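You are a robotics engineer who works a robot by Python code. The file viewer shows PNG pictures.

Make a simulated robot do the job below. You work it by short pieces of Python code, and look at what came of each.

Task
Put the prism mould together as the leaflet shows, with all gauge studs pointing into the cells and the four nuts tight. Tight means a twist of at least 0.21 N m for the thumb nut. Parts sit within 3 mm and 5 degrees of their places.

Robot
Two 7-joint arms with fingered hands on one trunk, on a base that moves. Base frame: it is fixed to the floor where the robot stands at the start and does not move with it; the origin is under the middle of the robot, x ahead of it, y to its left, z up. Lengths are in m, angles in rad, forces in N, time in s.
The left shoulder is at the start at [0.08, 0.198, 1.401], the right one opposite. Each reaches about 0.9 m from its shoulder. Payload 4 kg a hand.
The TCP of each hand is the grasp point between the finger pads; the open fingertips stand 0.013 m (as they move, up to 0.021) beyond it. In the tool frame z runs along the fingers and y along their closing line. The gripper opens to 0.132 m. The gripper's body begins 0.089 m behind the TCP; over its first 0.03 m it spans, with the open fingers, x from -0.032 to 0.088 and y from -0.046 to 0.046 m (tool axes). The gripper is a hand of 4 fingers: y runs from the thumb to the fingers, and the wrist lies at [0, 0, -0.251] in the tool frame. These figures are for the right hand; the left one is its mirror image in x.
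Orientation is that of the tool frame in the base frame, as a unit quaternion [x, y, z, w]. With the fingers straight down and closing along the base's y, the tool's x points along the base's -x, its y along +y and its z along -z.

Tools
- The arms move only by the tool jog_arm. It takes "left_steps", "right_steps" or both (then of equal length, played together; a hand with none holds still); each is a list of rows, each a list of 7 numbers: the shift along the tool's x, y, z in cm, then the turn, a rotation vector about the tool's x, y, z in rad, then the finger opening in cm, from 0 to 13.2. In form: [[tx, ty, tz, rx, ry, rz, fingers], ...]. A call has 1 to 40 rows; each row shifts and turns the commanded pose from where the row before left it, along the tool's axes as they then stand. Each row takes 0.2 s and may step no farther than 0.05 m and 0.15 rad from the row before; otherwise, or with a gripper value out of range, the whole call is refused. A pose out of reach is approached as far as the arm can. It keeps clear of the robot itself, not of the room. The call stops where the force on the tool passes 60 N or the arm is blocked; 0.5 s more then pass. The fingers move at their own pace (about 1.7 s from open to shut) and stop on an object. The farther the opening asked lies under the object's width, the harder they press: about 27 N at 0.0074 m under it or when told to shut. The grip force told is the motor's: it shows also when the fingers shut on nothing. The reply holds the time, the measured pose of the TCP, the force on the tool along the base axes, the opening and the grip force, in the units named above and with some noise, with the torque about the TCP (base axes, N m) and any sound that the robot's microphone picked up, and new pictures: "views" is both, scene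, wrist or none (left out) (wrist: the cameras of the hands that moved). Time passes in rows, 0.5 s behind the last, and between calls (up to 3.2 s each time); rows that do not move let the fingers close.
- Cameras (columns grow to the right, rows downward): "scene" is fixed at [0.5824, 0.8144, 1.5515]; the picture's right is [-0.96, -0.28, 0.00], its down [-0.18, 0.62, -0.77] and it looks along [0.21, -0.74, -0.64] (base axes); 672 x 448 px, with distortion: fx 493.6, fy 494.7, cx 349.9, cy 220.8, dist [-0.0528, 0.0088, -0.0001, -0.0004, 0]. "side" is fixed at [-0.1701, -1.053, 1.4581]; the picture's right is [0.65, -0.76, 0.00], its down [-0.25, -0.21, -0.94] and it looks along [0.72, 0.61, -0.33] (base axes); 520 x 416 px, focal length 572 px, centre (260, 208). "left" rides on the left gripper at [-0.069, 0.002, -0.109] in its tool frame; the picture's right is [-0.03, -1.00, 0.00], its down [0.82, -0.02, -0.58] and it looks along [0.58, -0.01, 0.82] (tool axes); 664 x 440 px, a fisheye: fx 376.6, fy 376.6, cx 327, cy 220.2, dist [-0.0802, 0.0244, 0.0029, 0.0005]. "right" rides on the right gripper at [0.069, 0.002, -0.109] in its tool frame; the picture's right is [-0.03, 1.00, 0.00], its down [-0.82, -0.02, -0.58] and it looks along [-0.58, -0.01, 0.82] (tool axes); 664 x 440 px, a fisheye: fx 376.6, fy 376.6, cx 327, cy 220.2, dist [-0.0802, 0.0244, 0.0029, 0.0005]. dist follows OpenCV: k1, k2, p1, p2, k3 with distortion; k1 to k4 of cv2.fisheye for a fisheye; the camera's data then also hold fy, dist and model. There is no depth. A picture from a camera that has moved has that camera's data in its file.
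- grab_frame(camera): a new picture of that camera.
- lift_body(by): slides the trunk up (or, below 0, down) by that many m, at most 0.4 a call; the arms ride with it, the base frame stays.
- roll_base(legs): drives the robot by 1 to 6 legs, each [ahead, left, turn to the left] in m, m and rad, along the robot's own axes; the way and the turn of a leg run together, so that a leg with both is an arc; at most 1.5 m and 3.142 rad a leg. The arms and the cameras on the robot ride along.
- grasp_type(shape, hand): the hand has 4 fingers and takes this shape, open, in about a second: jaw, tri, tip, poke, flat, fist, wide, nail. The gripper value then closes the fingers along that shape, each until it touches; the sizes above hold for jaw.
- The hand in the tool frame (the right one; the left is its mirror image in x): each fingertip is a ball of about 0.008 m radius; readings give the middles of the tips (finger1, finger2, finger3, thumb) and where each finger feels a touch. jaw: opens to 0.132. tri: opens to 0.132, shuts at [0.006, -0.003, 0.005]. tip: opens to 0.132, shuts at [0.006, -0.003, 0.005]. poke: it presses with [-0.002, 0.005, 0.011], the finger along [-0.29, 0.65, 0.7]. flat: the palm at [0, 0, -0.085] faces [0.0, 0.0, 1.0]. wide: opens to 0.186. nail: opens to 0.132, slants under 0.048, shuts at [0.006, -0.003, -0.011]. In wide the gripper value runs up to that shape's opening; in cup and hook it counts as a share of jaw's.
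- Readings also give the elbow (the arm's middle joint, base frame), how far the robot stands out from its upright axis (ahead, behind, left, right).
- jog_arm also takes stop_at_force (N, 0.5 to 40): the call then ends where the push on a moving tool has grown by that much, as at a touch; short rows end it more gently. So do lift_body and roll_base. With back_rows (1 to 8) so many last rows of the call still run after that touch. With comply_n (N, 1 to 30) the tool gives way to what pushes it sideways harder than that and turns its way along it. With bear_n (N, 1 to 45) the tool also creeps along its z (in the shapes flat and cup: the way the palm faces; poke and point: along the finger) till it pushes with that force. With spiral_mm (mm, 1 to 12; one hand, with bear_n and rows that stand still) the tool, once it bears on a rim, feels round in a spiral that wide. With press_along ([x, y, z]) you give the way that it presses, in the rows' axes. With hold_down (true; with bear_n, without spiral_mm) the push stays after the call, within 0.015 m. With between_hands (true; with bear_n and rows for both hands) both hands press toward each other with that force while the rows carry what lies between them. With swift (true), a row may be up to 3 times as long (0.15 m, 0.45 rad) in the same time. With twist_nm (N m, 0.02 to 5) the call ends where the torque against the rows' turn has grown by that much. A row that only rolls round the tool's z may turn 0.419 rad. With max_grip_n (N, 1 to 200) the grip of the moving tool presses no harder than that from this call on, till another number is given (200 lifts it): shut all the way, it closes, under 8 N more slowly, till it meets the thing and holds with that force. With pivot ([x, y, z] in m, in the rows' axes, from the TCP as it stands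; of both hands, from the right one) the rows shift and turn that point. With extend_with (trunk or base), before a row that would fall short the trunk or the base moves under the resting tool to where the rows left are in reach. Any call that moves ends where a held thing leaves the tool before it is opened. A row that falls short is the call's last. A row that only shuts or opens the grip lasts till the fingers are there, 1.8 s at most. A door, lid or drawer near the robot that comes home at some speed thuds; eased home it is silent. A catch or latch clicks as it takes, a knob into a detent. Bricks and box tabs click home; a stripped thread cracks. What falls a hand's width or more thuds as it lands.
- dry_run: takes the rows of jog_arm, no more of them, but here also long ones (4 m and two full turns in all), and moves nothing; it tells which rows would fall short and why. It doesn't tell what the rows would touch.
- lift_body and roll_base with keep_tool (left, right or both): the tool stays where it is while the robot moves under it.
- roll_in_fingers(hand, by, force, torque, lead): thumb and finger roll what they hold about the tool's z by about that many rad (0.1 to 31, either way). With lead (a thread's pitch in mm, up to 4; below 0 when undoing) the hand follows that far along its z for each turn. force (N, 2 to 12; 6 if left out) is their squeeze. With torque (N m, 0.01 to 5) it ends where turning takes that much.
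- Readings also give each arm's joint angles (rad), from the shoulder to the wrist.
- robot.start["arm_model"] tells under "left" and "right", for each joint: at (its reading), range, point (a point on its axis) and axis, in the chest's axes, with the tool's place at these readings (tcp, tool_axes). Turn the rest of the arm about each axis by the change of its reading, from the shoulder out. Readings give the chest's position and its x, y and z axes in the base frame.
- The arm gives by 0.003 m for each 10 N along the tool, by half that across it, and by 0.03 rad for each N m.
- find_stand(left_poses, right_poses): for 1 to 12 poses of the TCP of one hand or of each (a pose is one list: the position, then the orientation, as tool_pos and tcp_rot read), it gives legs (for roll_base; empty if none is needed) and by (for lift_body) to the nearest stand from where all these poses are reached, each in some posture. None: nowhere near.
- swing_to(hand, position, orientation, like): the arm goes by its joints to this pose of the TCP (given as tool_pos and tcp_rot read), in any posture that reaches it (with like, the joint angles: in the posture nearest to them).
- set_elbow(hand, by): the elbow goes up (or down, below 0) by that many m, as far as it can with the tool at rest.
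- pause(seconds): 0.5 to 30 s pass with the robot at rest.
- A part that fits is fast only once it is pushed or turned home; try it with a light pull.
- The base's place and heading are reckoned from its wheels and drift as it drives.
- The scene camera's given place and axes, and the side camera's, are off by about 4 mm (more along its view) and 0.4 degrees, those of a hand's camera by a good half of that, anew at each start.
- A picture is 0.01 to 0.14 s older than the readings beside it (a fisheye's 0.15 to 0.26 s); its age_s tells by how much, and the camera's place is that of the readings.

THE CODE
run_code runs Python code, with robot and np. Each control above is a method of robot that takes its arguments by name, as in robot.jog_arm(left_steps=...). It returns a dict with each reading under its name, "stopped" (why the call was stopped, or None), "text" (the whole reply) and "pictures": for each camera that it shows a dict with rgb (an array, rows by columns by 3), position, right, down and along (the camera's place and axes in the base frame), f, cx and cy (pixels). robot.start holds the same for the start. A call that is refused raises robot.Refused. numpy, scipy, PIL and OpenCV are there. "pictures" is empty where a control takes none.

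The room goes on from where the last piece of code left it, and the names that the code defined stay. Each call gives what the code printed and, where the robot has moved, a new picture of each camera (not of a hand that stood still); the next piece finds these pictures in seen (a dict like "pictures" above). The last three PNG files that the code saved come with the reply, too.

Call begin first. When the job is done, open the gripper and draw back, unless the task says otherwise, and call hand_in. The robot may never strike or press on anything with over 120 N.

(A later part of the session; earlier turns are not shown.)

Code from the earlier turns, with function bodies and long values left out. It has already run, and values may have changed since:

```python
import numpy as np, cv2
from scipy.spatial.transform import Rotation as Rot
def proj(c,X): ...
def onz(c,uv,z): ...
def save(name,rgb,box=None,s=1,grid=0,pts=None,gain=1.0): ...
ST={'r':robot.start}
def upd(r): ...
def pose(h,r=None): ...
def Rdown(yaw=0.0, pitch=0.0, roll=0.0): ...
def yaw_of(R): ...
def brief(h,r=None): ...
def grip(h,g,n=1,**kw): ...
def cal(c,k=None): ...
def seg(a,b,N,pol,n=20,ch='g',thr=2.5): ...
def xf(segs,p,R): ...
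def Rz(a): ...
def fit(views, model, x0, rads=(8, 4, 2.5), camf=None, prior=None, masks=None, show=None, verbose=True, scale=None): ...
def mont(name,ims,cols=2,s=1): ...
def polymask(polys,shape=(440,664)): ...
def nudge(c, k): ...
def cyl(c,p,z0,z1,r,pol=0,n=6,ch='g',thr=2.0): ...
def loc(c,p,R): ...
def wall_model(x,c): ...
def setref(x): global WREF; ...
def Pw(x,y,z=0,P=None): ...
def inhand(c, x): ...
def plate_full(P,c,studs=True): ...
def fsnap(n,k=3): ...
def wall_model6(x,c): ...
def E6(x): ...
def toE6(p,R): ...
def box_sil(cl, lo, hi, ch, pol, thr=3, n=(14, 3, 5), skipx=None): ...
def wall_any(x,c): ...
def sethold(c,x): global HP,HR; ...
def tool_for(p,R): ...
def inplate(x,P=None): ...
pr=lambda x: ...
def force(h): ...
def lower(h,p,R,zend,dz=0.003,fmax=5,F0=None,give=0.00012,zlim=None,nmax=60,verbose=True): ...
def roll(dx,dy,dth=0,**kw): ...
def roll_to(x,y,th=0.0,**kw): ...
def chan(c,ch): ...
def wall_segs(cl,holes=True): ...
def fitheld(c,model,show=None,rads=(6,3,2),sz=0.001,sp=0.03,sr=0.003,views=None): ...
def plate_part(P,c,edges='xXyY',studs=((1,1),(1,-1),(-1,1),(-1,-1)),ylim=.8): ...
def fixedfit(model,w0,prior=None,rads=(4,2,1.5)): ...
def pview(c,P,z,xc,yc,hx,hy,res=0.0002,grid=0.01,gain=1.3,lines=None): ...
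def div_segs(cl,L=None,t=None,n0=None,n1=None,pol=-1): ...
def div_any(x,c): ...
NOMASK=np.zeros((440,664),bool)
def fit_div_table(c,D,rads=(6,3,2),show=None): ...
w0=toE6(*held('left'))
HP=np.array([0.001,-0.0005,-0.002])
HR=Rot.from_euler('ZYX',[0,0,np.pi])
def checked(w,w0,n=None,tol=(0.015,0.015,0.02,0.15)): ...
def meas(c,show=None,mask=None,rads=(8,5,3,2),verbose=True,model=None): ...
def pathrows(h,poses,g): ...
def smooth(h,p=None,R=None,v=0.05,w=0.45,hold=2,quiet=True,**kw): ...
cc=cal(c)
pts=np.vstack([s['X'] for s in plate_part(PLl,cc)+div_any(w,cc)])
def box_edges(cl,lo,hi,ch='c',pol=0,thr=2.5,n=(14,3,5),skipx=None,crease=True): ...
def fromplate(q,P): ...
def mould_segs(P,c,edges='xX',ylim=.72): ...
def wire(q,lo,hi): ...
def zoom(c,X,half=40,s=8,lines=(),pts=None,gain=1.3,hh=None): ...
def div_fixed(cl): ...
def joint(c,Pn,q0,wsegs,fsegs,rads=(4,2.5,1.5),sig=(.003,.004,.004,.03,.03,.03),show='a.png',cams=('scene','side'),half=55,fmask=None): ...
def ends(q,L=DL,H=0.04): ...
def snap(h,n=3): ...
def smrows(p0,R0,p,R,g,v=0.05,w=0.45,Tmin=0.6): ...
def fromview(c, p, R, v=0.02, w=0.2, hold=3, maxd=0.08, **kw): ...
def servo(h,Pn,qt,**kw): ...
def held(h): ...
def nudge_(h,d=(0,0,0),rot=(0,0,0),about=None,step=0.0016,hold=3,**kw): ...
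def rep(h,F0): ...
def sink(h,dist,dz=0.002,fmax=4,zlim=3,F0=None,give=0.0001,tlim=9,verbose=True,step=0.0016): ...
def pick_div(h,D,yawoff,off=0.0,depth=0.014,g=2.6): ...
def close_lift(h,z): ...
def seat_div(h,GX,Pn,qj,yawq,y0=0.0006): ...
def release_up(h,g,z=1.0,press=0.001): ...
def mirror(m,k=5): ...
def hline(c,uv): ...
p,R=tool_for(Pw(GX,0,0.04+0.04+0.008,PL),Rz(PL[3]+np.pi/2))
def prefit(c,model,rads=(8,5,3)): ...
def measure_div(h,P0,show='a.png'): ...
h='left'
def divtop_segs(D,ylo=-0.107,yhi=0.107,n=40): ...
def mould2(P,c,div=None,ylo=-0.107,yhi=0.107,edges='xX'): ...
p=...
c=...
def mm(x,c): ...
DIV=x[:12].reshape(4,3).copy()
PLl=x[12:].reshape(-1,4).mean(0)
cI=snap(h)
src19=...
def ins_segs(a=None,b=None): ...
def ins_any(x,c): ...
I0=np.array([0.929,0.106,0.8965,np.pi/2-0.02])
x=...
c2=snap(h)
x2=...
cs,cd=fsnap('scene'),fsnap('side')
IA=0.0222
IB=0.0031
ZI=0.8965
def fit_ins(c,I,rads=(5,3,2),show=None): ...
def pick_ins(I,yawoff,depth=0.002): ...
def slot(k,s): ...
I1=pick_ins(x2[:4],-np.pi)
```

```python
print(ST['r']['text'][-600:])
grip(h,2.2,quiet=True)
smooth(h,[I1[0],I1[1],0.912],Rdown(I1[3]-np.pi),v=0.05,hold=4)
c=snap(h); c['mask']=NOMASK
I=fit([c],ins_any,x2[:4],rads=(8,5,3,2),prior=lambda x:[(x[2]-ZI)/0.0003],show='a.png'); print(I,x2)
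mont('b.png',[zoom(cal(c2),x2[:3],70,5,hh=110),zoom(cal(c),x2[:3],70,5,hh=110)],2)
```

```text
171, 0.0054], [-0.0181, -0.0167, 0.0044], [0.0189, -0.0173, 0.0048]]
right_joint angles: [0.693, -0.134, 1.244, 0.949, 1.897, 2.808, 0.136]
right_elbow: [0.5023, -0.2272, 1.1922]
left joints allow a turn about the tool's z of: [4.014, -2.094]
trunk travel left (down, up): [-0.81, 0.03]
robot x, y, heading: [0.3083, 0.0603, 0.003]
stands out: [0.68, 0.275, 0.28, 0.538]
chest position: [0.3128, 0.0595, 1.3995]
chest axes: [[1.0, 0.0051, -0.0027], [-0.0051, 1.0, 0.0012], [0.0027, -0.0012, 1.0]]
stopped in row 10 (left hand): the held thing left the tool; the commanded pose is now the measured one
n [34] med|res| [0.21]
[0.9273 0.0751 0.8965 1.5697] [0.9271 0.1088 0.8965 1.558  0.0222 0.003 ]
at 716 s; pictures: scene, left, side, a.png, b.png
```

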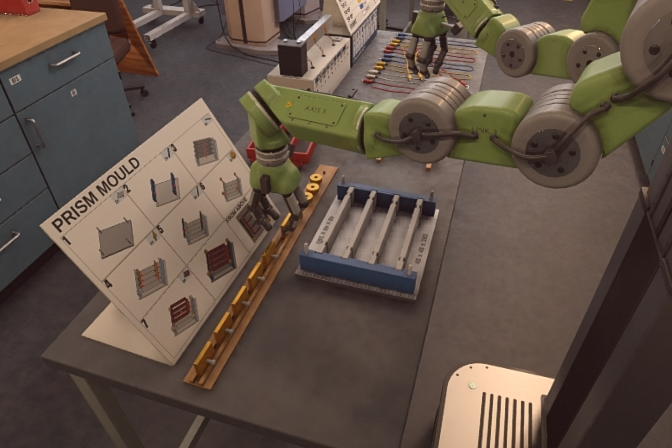

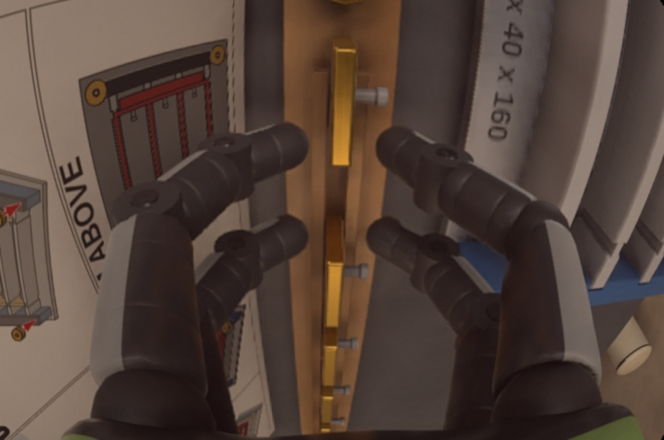

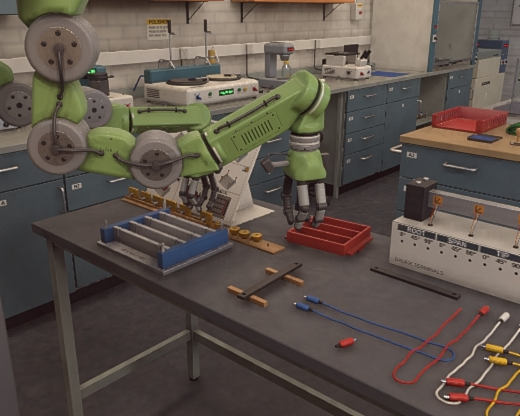

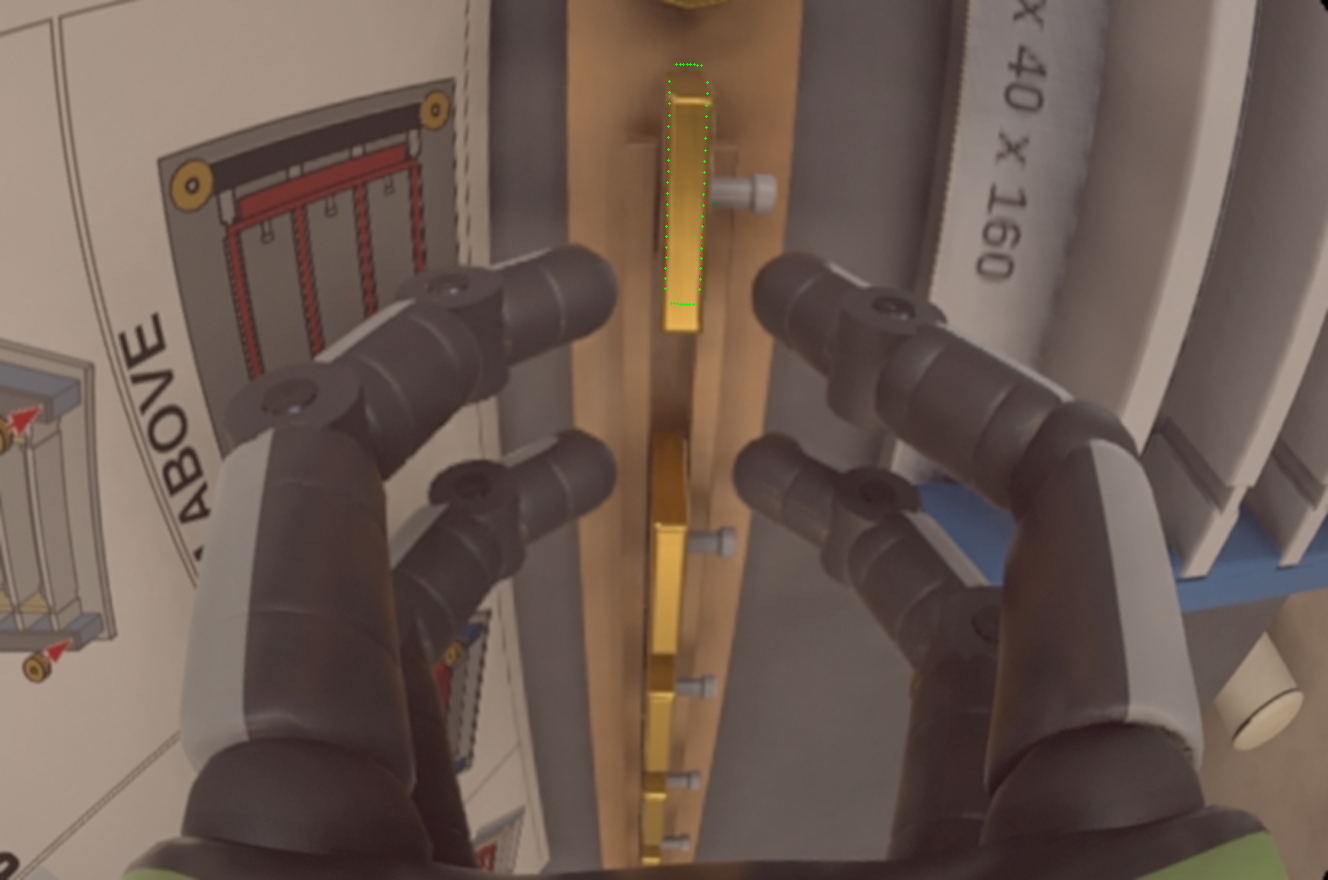

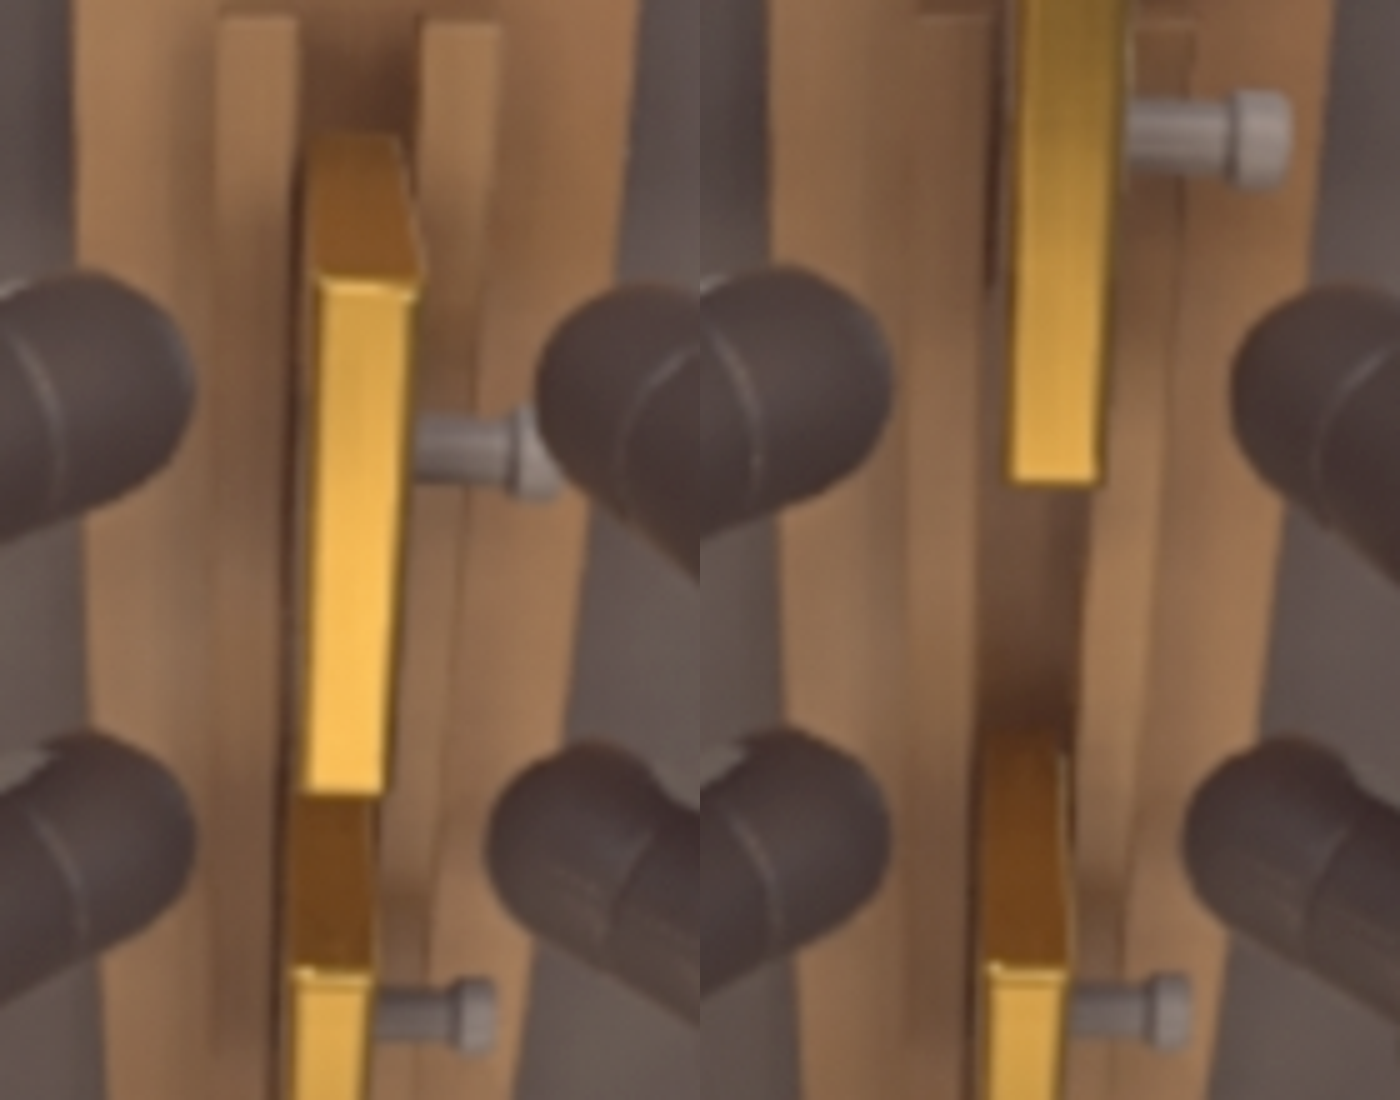

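```python
cc=cal(c); e=onz(cc,[(346,49.5),(340.5,165)],ZI); print(e,np.linalg.norm(e[0]-e[1]))
print('stud',onz(cc,[(356,96.5)],ZI-0.02), 'before',onz(cal(c2),[(353,157.5)],ZI-0.02))
cs,cd=fsnap('scene'),fsnap('side')
q=np.r_[e.mean(0)[:2],ZI-0.0015,np.pi/2,0,0]
smooth(h,[0.88,0.081,0.96],Rdown(-np.pi),v=0.06,hold=4)
c=snap(h)
save('a.png',c['rgb'],(200,160,500,340),4.5,gain=1.4)
```

```text
[[0.9265 0.0591 0.8965]
 [0.9272 0.1028 0.8965]] 0.043706338515047564
stud [0.921  0.0816 0.8765] before [0.9207 0.1094 0.8765]
at 720 s; pictures: scene, left, side, a.png
```

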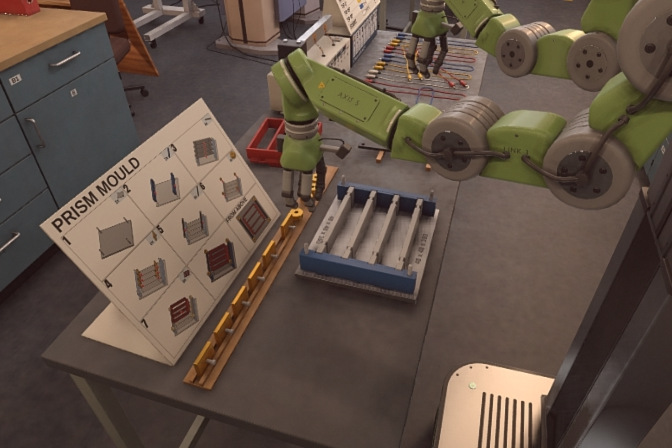

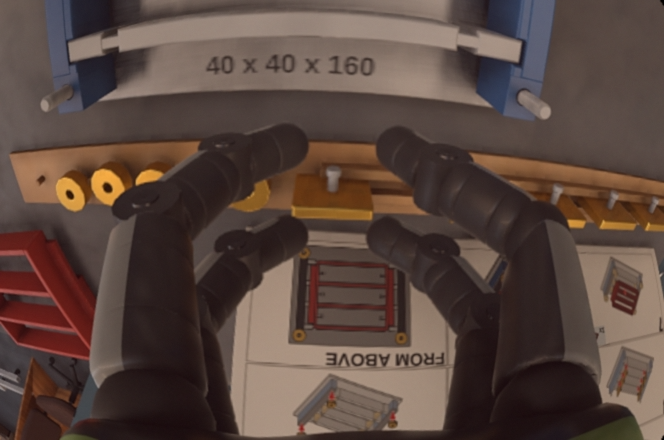

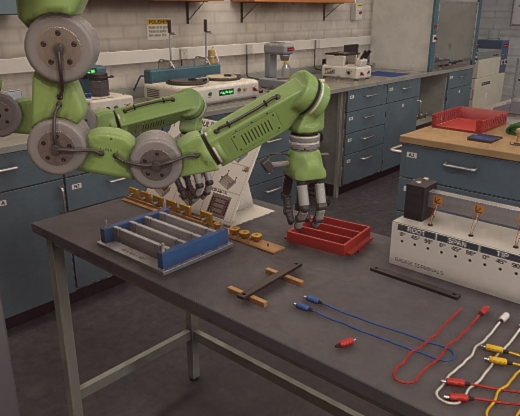

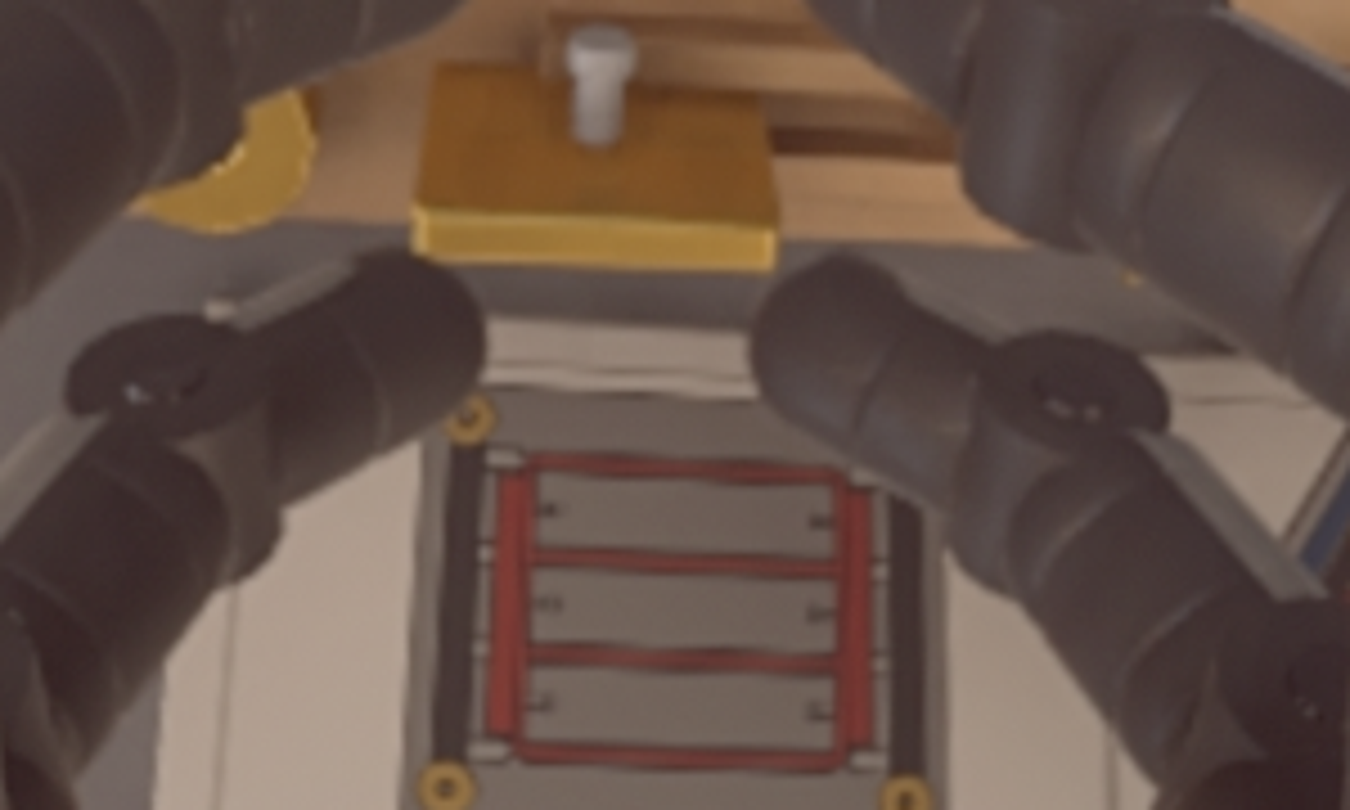

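```python
I1=np.array([0.927,0.081,ZI,1.558])
smooth(h,[I1[0],I1[1],0.915],Rdown(I1[3]-np.pi),v=0.06,hold=4)
def center_ins(I,yawoff,depth,xoff=0.0):
    h='left'
    def tg(I,z): 
        R=Rdown(I[3]+yawoff); return np.r_[I[:2],z]-R.apply([xoff,0,0]),R
    c=snap(h); I=fit_ins(c,I,rads=(7,4,2)); fromview(c,*tg(I,ZI+0.016),hold=1)
    r=nudge_(h,[0,0,-0.016-depth],step=0.004,stop_at_force=3)
    if r['stopped']: brief(h); raise RuntimeError('touch')
    for i in range(4):
        c=snap(h); I=fit_ins(c,I); p,R=tg(I,ZI-depth)
        e=c['tR'].inv().apply(p-c['tp']); ea=(R*c['tR'].inv()).as_rotvec(); print('  err tool',np.round(e*1000,1),np.round(ea,3))
        if abs(e[1])<0.0007 and abs(e[0])<0.0007 and abs(e[2])<0.0012 and np.abs(ea).max()<0.012: break
        if i<3: fromview(c,p,R)
    sethold(c,I); return I
def track_ins(show=None):
    c=snap('left'); c['mask']=NOMASK; w0=toE6(*held('left'))
    w=fit([c],ins_any,w0,rads=(8,4,2),prior=lambda x:(x-w0)/[.003,.003,.002,.05,.02,.003]*.5,verbose=False,show=show); sethold(c,w)
    r=ST['r']; print('  t',r['t'],'hand',np.round(HP*1000,1),np.round(HR.as_euler('ZYX'),3),'gap',r['left_finger_gap'],r['left_finger_force'],'F',force('left'))
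    return c
I1=center_ins(I1,-np.pi,0.005)
ims=[snap(h)['rgb'][90:290,260:420]]
grip(h,0.0,quiet=True,max_grip_n=5); 
for i in range(3):
    grip(h,0.0,n=4,quiet=True); ims.append(track_ins()['rgb'][90:290,260:420]); print(ST['r']['left_fingertips'],ST['r'].get('left_touch'))
nudge_(h,[0,0,0.003],hold=4); ims.append(track_ins()['rgb'][90:290,260:420])
upd(robot.pause(seconds=2)); ims.append(track_ins()['rgb'][90:290,260:420])
mont('a.png',ims,3,s=3.5)
```

```text
err tool [ 0.5 -0.4  1.6] [-0.005  0.001 -0.005]
  err tool [0.7 0.5 0.1] [0.001 0.002 0.005]
  err tool [-1.1  0.3 -1.1] [-0.    -0.    -0.004]
  err tool [ 0.2 -0.5  0.6] [ 0.001 -0.001  0.005]
  t 734.0 hand [ 0.8  0.9 -3.6] [0.006 0.02  3.141] gap 0.0034 5.2 F [-0.4   0.68  0.31]
[[-0.0181, 0.0104, 0.0054], [0.0184, 0.0107, 0.0053], [0.0182, -0.0094, 0.0051], [-0.0196, -0.009, 0.005]] [[-0.0178, 0.0055, 0.005], [0.0177, 0.0051, 0.0043], [0.0173, -0.0026, 0.005], [-0.019, -0.0029, 0.005]]
  t 734.9 hand [ 1.   0.8 -3.1] [0.007 0.027 3.141] gap 0.0034 5.1 F [-0.2   0.55  0.31]
[[-0.0181, 0.0104, 0.0054], [0.0184, 0.0107, 0.0053], [0.0182, -0.0094, 0.0051], [-0.0196, -0.009, 0.005]] [[-0.0186, 0.005, 0.0054], [0.018, 0.0054, 0.0057], [0.0179, -0.0028, 0.0049], [-0.0188, -0.0034, 0.0062]]
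  t 735.8 hand [ 1.2  0.8 -2.8] [0.007 0.033 3.141] gap 0.0034 5.2 F [-0.08  0.7   0.67]
[[-0.0181, 0.0104, 0.0054], [0.0184, 0.0107, 0.0053], [0.0182, -0.0094, 0.0051], [-0.0196, -0.009, 0.005]] [[-0.018, 0.0047, 0.0047], [0.0176, 0.0054, 0.005], [0.0186, -0.0028, 0.0052], [-0.0192, -0.0034, 0.0046]]
  t 737.7 hand [ 0.9  0.8 -3.1] [0.004 0.038 3.141] gap 0.0033 4.9 F [-0.19  0.09 -1.3 ]
  t 739.7 hand [ 1.   0.8 -2.9] [0.003 0.041 3.141] gap 0.0033 5.0 F [-0.38 -0.19 -1.46]
at 740 s; pictures: scene, left, side, a.png
```

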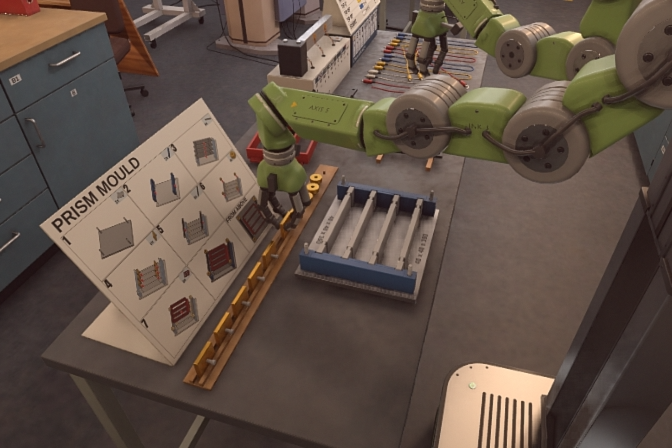

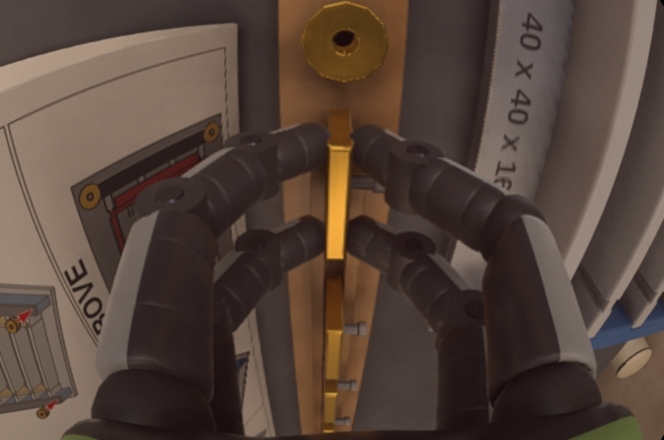

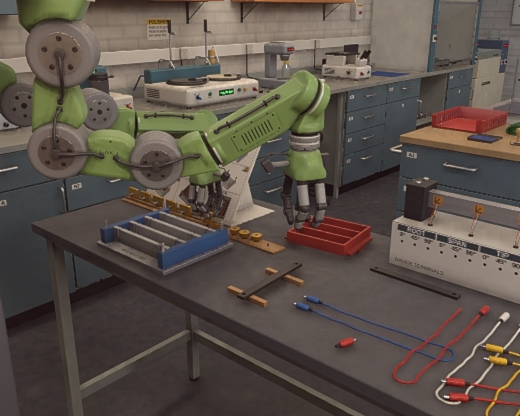

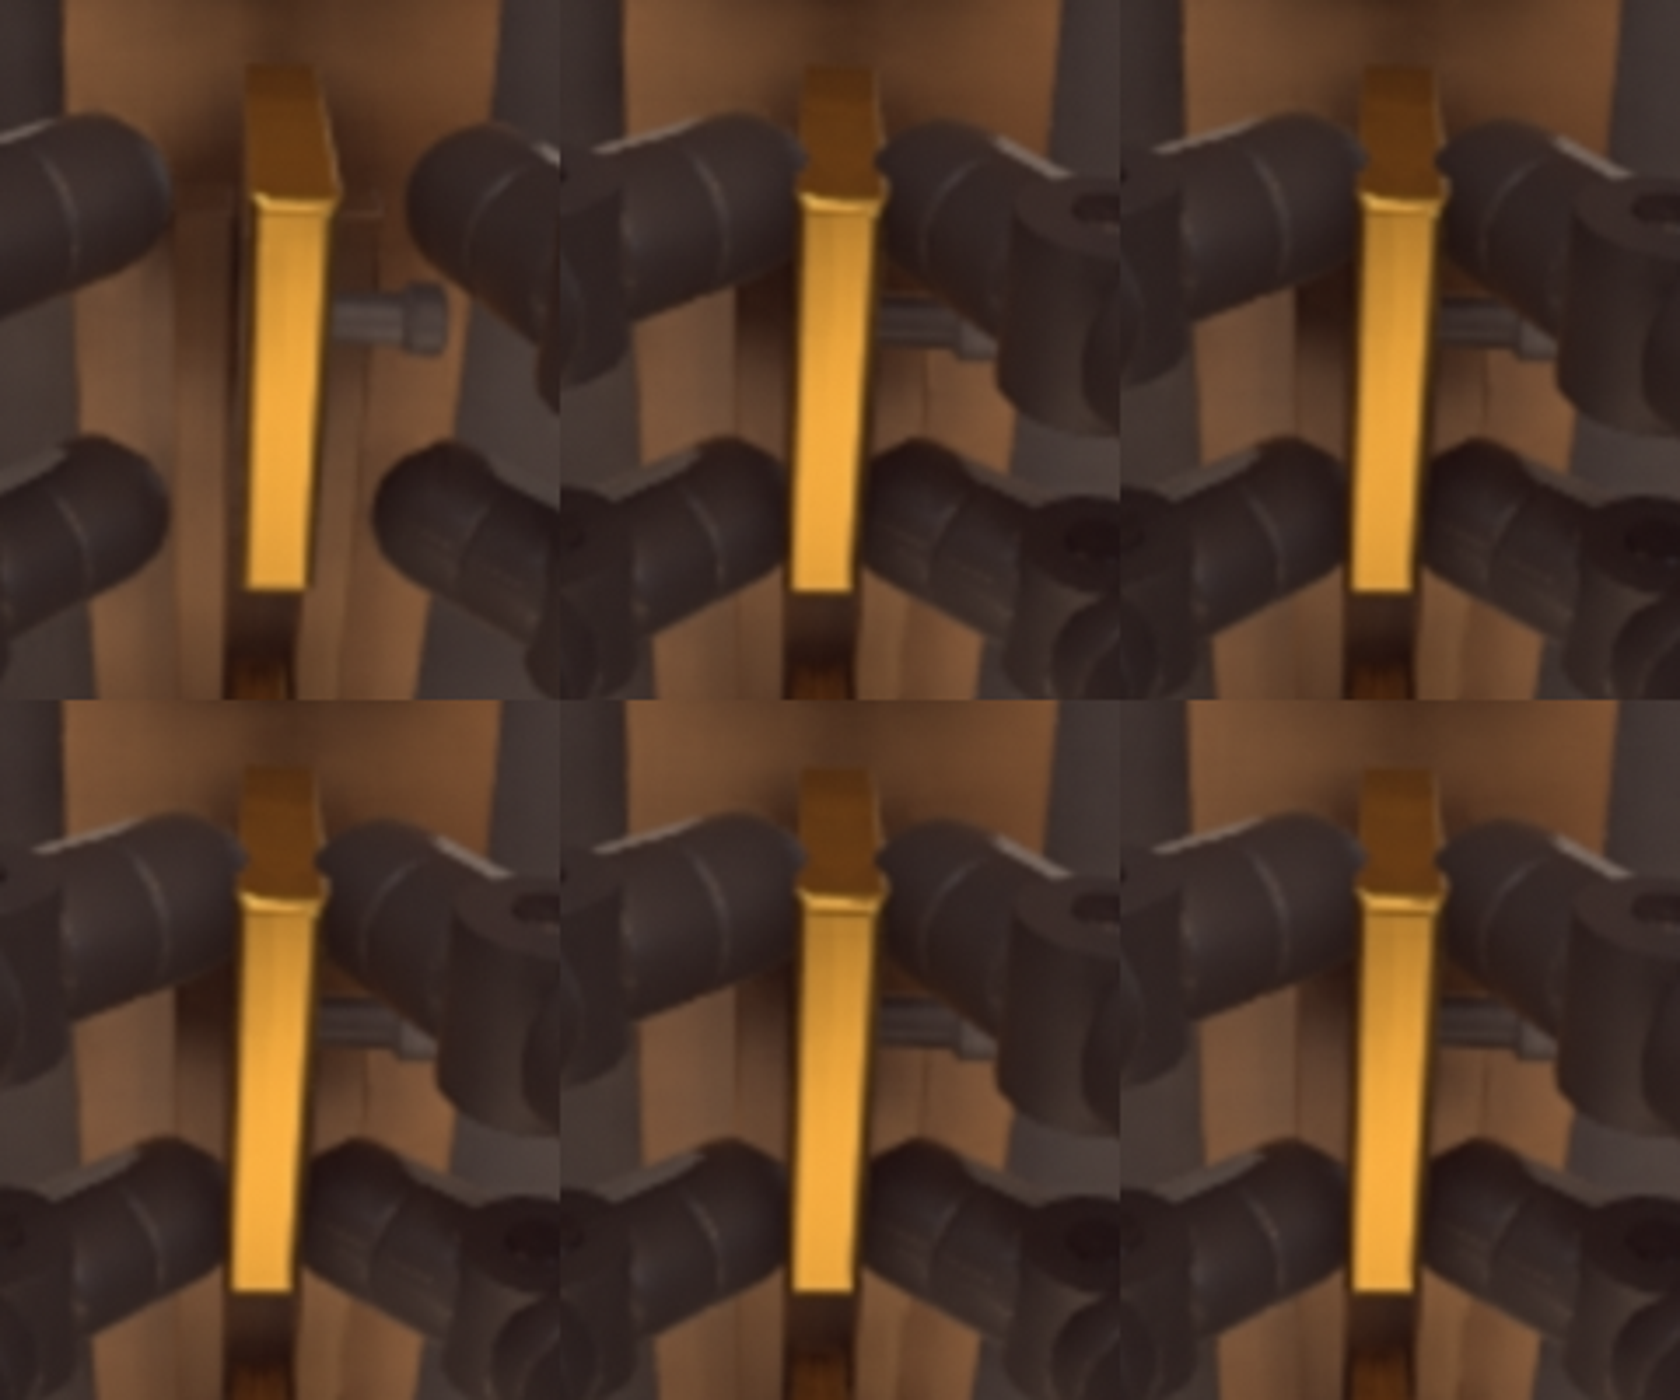

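```python
def track_ins(show=None):
    c=snap('left'); c['mask']=NOMASK; w0=toE6(*held('left'))
    w=fit([c],ins_any,w0,rads=(8,4,2),prior=lambda x:(x-w0)/[.003,.003,.0003,.05,.002,.002]*.5,verbose=False,show=show); checked(w,w0); sethold(c,w)
    r=ST['r']; print('  t',r['t'],'hand',np.round(HP*1000,1),np.round(HR.as_euler('ZYX'),3),'gap',r['left_finger_gap'],r['left_finger_force'],'F',force('left'))
    return c
HP=np.array([0,0.0008,-0.0044]); HR=Rot.from_euler('ZYX',[0.003,0,np.pi])
track_ins()
nudge_(h,[0,0.012,0],step=0.004,hold=3); track_ins()
nudge_(h,[0,0.012,0],step=0.006,hold=3); track_ins()
for i in range(2):
    nudge_(h,[0,0,0.003],step=0.003,hold=1); nudge_(h,[0,0,-0.003],step=0.003,hold=3); track_ins()
upd(robot.pause(seconds=5)); track_ins('a.png')
```

```text
t 739.7 hand [-0.1  0.9 -4.7] [0.001 0.001 3.142] gap 0.0033 5.0 F [-0.38 -0.19 -1.46]
  t 741.2 hand [-0.2  0.7 -5. ] [0.003 0.003 3.142] gap 0.0035 4.9 F [ 0.05 -0.01 -0.73]
  t 742.3 hand [-0.3  0.8 -5.1] [0.002 0.004 3.142] gap 0.0034 5.1 F [ 0.16 -0.44 -1.42]
  t 744.4 hand [-0.1  0.9 -4.8] [0.009 0.003 3.142] gap 0.0033 5.7 F [ 0.25 -0.26 -1.34]
  t 746.2 hand [-0.1  0.6 -4.9] [0.004 0.004 3.141] gap 0.0034 5.7 F [-0.39  0.3  -1.23]
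  t 751.2 hand [-0.1  1.  -4.6] [0.007 0.004 3.141] gap 0.0031 4.9 F [-0.06 -0.03 -1.24]
at 751 s; pictures: scene, left, side, a.png
```

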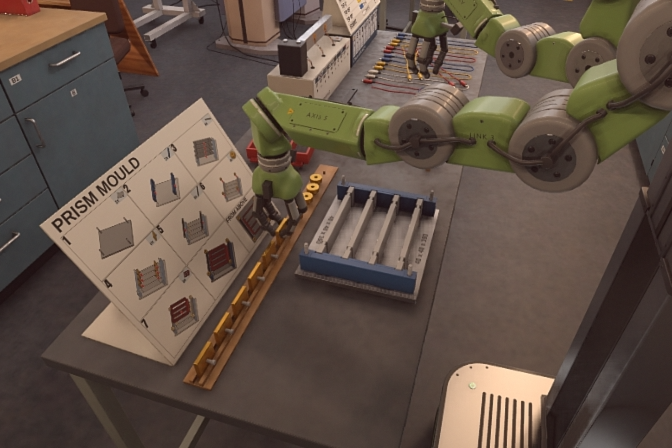

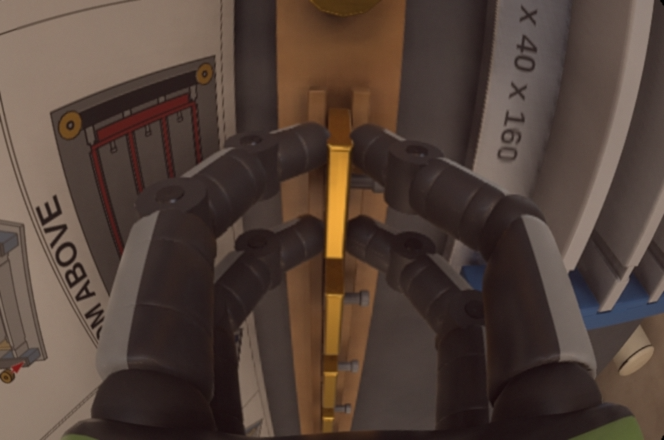

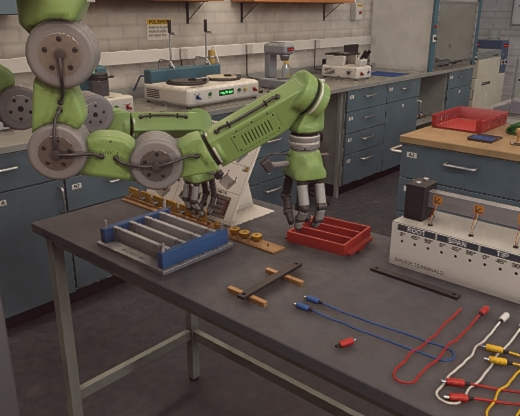

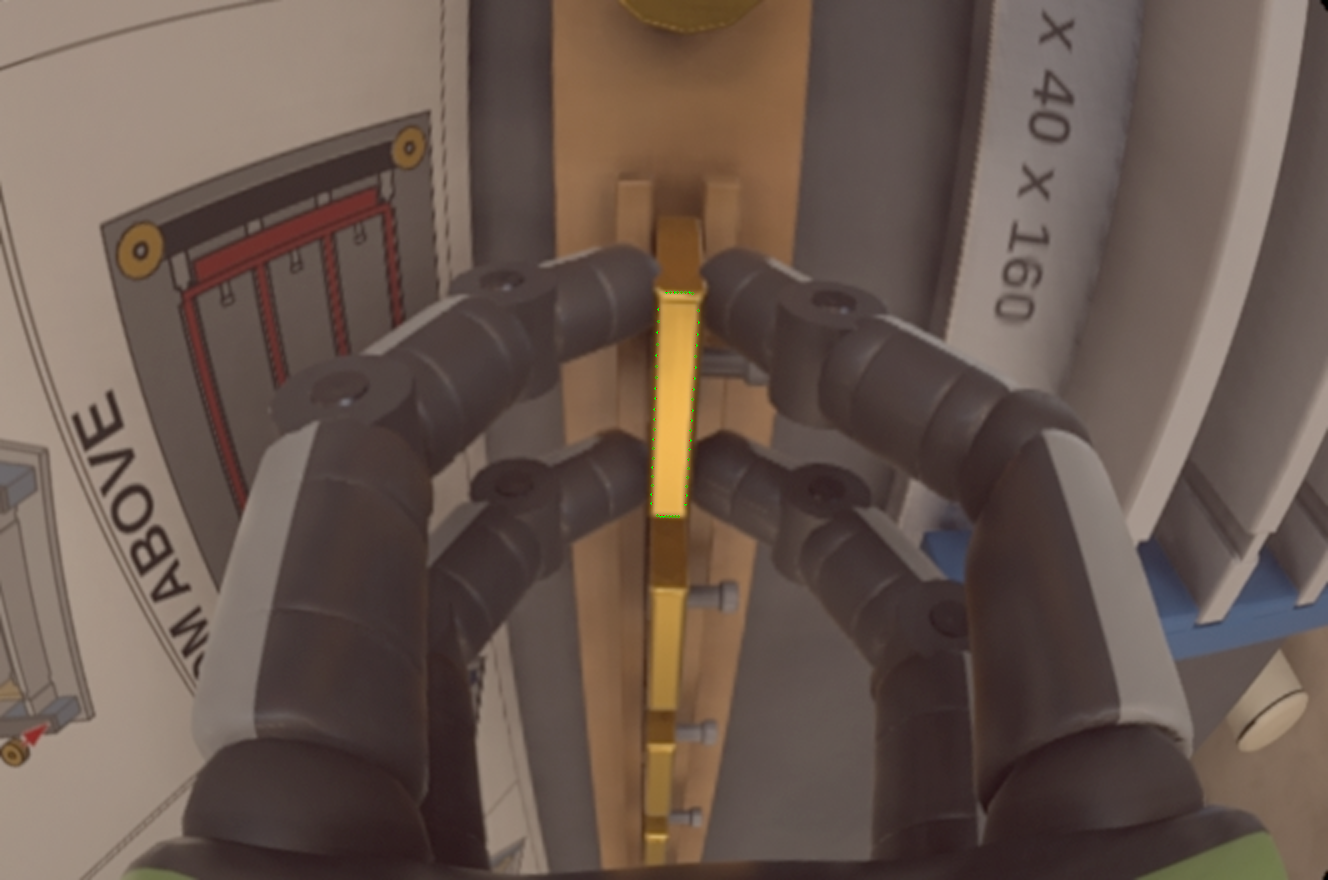

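```python
nudge_(h,[0,0,0.010],step=0.002,hold=3); track_ins()
p0,R0=pose(h); smooth(h,[p0[0],p0[1],0.953],v=0.025,hold=3); track_ins()
sl=slot(0,-1); print(sl)
p,R=tool_for(Pw(sl[0],sl[1],0.04+0.04+0.008,PLl),Rz(PLl[3]+sl[2])); print(p,yaw_of(R))
assert abs(abs(yaw_of(R))-np.pi)<0.1
smooth(h,[p[0],p[1],0.953],R,v=0.045,w=0.35); smooth(h,p,R,v=0.02,hold=4)
c=track_ins(); cc=cal(c); w0=toE6(*held(h))
pts=np.vstack([s['X'] for s in mould2(PLl,cc,ylo=-0.107,yhi=0.0)+ins_any(w0,cc)])
save('a.png',c['rgb'],(160,0,520,360),3.5,gain=1.4,pts=proj(cc,pts[::3]),grid=20)
```

```text
t 753.1 hand [-0.1  0.7 -4.8] [0.003 0.005 3.141] gap 0.0035 4.4 F [-0.27 -0.09 -1.68]
  t 755.8 hand [-0.1  0.7 -4.6] [0.003 0.005 3.141] gap 0.0035 5.0 F [ 0.03  0.03 -1.24]
[ 0.053  -0.0844 -0.0163]
[ 0.7984 -0.0293  0.9483] 3.1145514188096857
  t 762.6 hand [ 0.5  0.3 -4.4] [0.003 0.004 3.142] gap 0.0031 4.8 F [-0.06  0.39 -1.33]
at 763 s; pictures: scene, left, side, a.png
```

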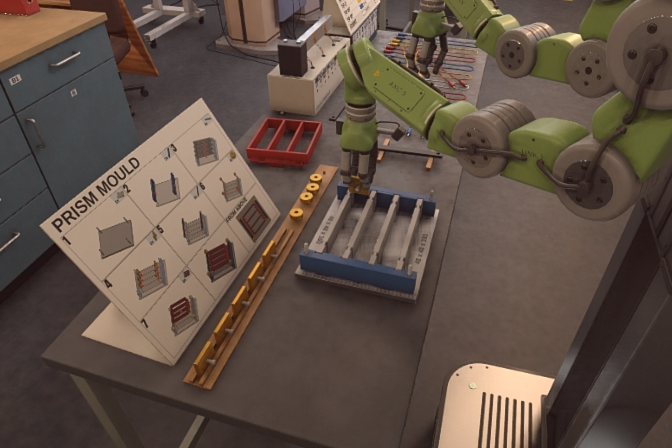

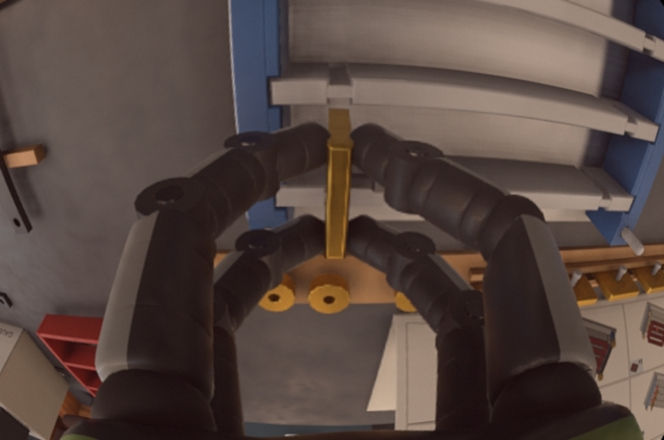

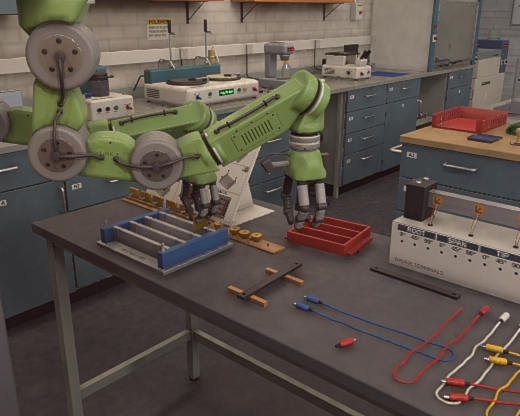

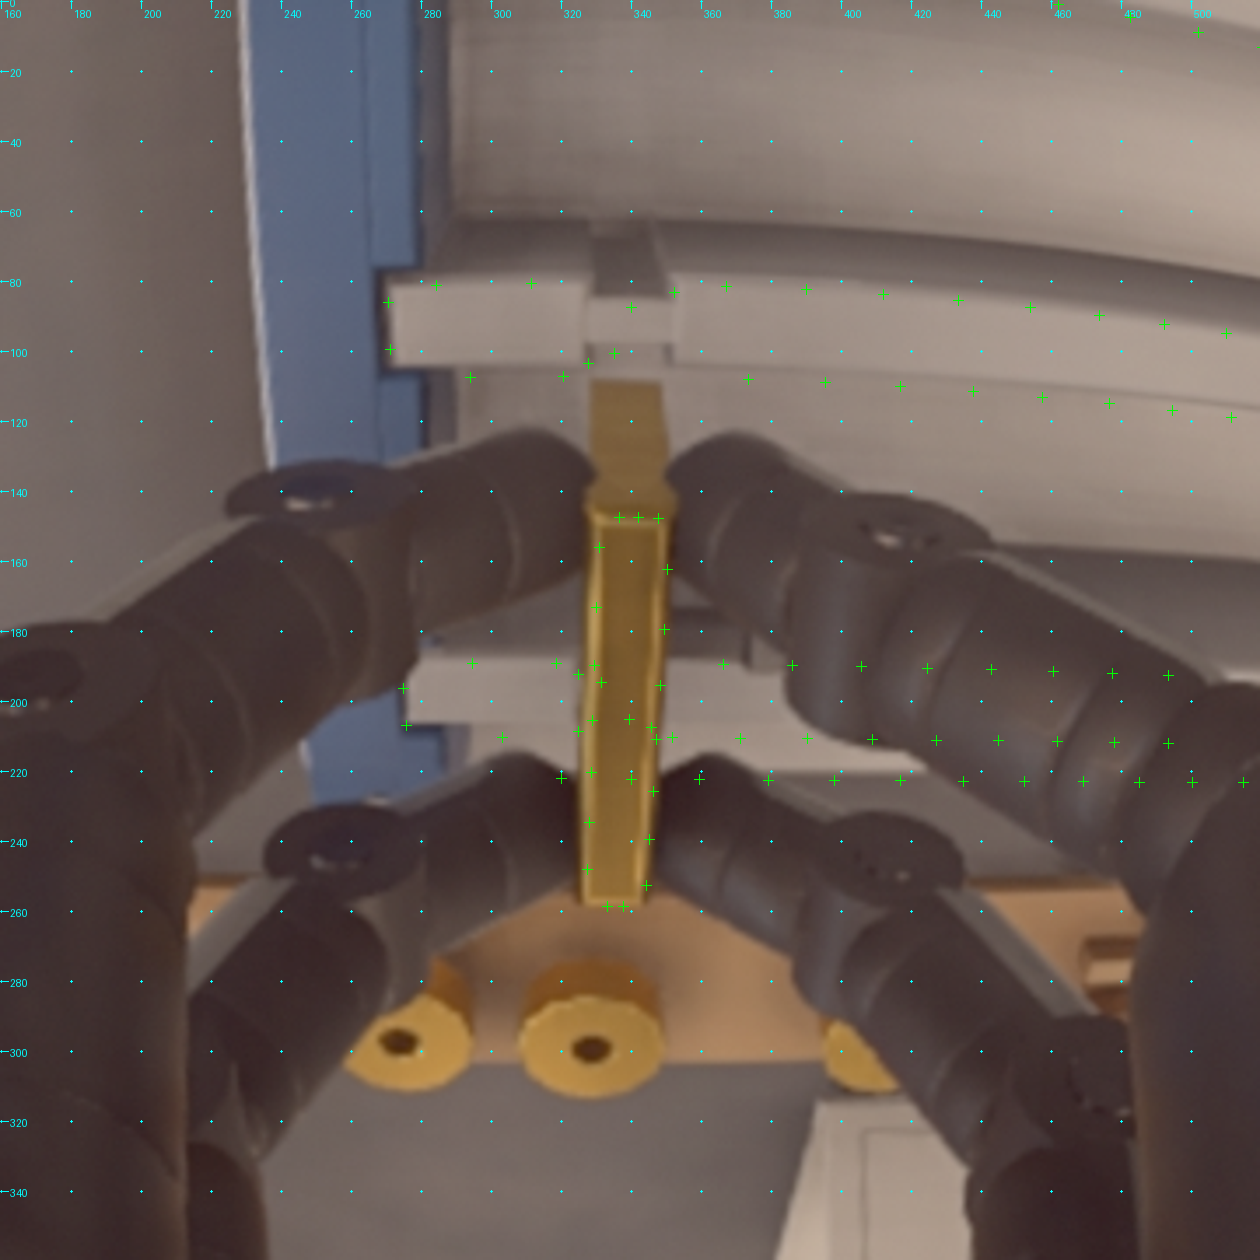

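```python
src20=r'''
IMASK=polymask([[(90,230),(128,188),(218,132),(310,117),(324,122),(324,103),(355,103),(355,122),(375,118),(447,145),(548,205),(610,440),(436,440),(440,335),(385,282),(345,265),(322,265),(280,275),(235,335),(240,440),(60,440)]])
IMASK&=~polymask([[(284,182),(319,182),(319,211),(284,211)],[(354,182),(380,185),(380,210),(354,210)]])
def ins_held_segs(cl):
    a=0.0222;b=0.004; e=1 if cl[0]>0 else -1; S=[]
    S.append(seg([e*a,-0.0028,-0.04],[e*a,0.0028,-0.04],[e,0,-1],-1,10,'y',3))
    S.append(seg([-e*a,-0.002,0],[-e*a,0.002,0],[-e,0,0],0,6,'c',3))
    for s in(1,-1):
        S.append(seg([e*a,s*b,-0.037],[e*a,s*b,-0.022],[0,s,0],-1,10,'y',3))
        S.append(seg([-0.018,s*b,-0.0007],[0.018,s*b,-0.0007],[0,s,0],-1,20,'y',3))
    return S
def ins_held(x,c): return xf(ins_held_segs(loc(c,*WREF)),x[:3],E6(x))
def measure_ins(k,P0,show='a.png'):
    c=snap('left'); c['mask']=IMASK
    Pn=fit([c],lambda x,c:mould2(x,c,DIV[k:k+2],edges=''),P0,rads=(7,4,2),prior=lambda x:(x-P0)/[.003,.003,.0007,.005]*.5,verbose=False); checked(Pn,P0,tol=(.006,.006,.004,.02))
    c['mask']=NOMASK; w0=toE6(*held('left')); setref(w0)
    w=fit([c],ins_held,w0,rads=(5,3,2),prior=lambda x:(x-w0)/[.002,.002,.0002,.03,.01,.03]*.5,verbose=False); checked(w,w0); sethold(c,w)
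    q=inplate(w,Pn); q[3]=(q[3]+np.pi)%(2*np.pi)-np.pi
    print('  Pn',Pn,'q',np.round(q[:3]*1000,1),np.round(q[3:],3),'bottom',np.round((q[:3]+E6(q).apply([0,0,-.04]))*1000,1),'hand',np.round(HP*1000,1),np.round(HR.as_euler('ZYX'),3))
    if show:
        cc=cal(c); pts=np.vstack([s['X'] for s in mould2(Pn,cc,DIV[k:k+2],edges='')+ins_held(w,cc)])
        zoom(cc,c['tp']+[0,0,-.03]-c['tR'].apply([0,0,0]),110,4,pts=pts,hh=125).save(show)
    return Pn,q
'''
open('util20.py','w').write(src20); exec(src20)
Pn,q=measure_ins(0,PLl)
servo(h,Pn,[sl[0],sl[1],0.083,sl[2]],v=0.01)
Pn,q=measure_ins(0,Pn,'b.png'); print(sl)
```

```text
Pn [ 0.7453  0.0554  0.8645 -0.0156] q [ 54.8 -85.6  86.6] [-0.011 -0.009  0.008] bottom [ 55.2 -85.3  46.6] hand [ 0.4  0.3 -4.2] [-0.001  0.013 -3.137]
  Pn [ 0.7469  0.0557  0.8665 -0.0158] q [ 53.  -84.3  83.4] [-0.015 -0.011 -0.007] bottom [ 53.4 -84.6  43.4] hand [ 0.5  0.2 -4.1] [-0.009  0.018  3.14 ]
[ 0.053  -0.0844 -0.0163]
at 764 s; pictures: scene, left, side, a.png, b.png
```

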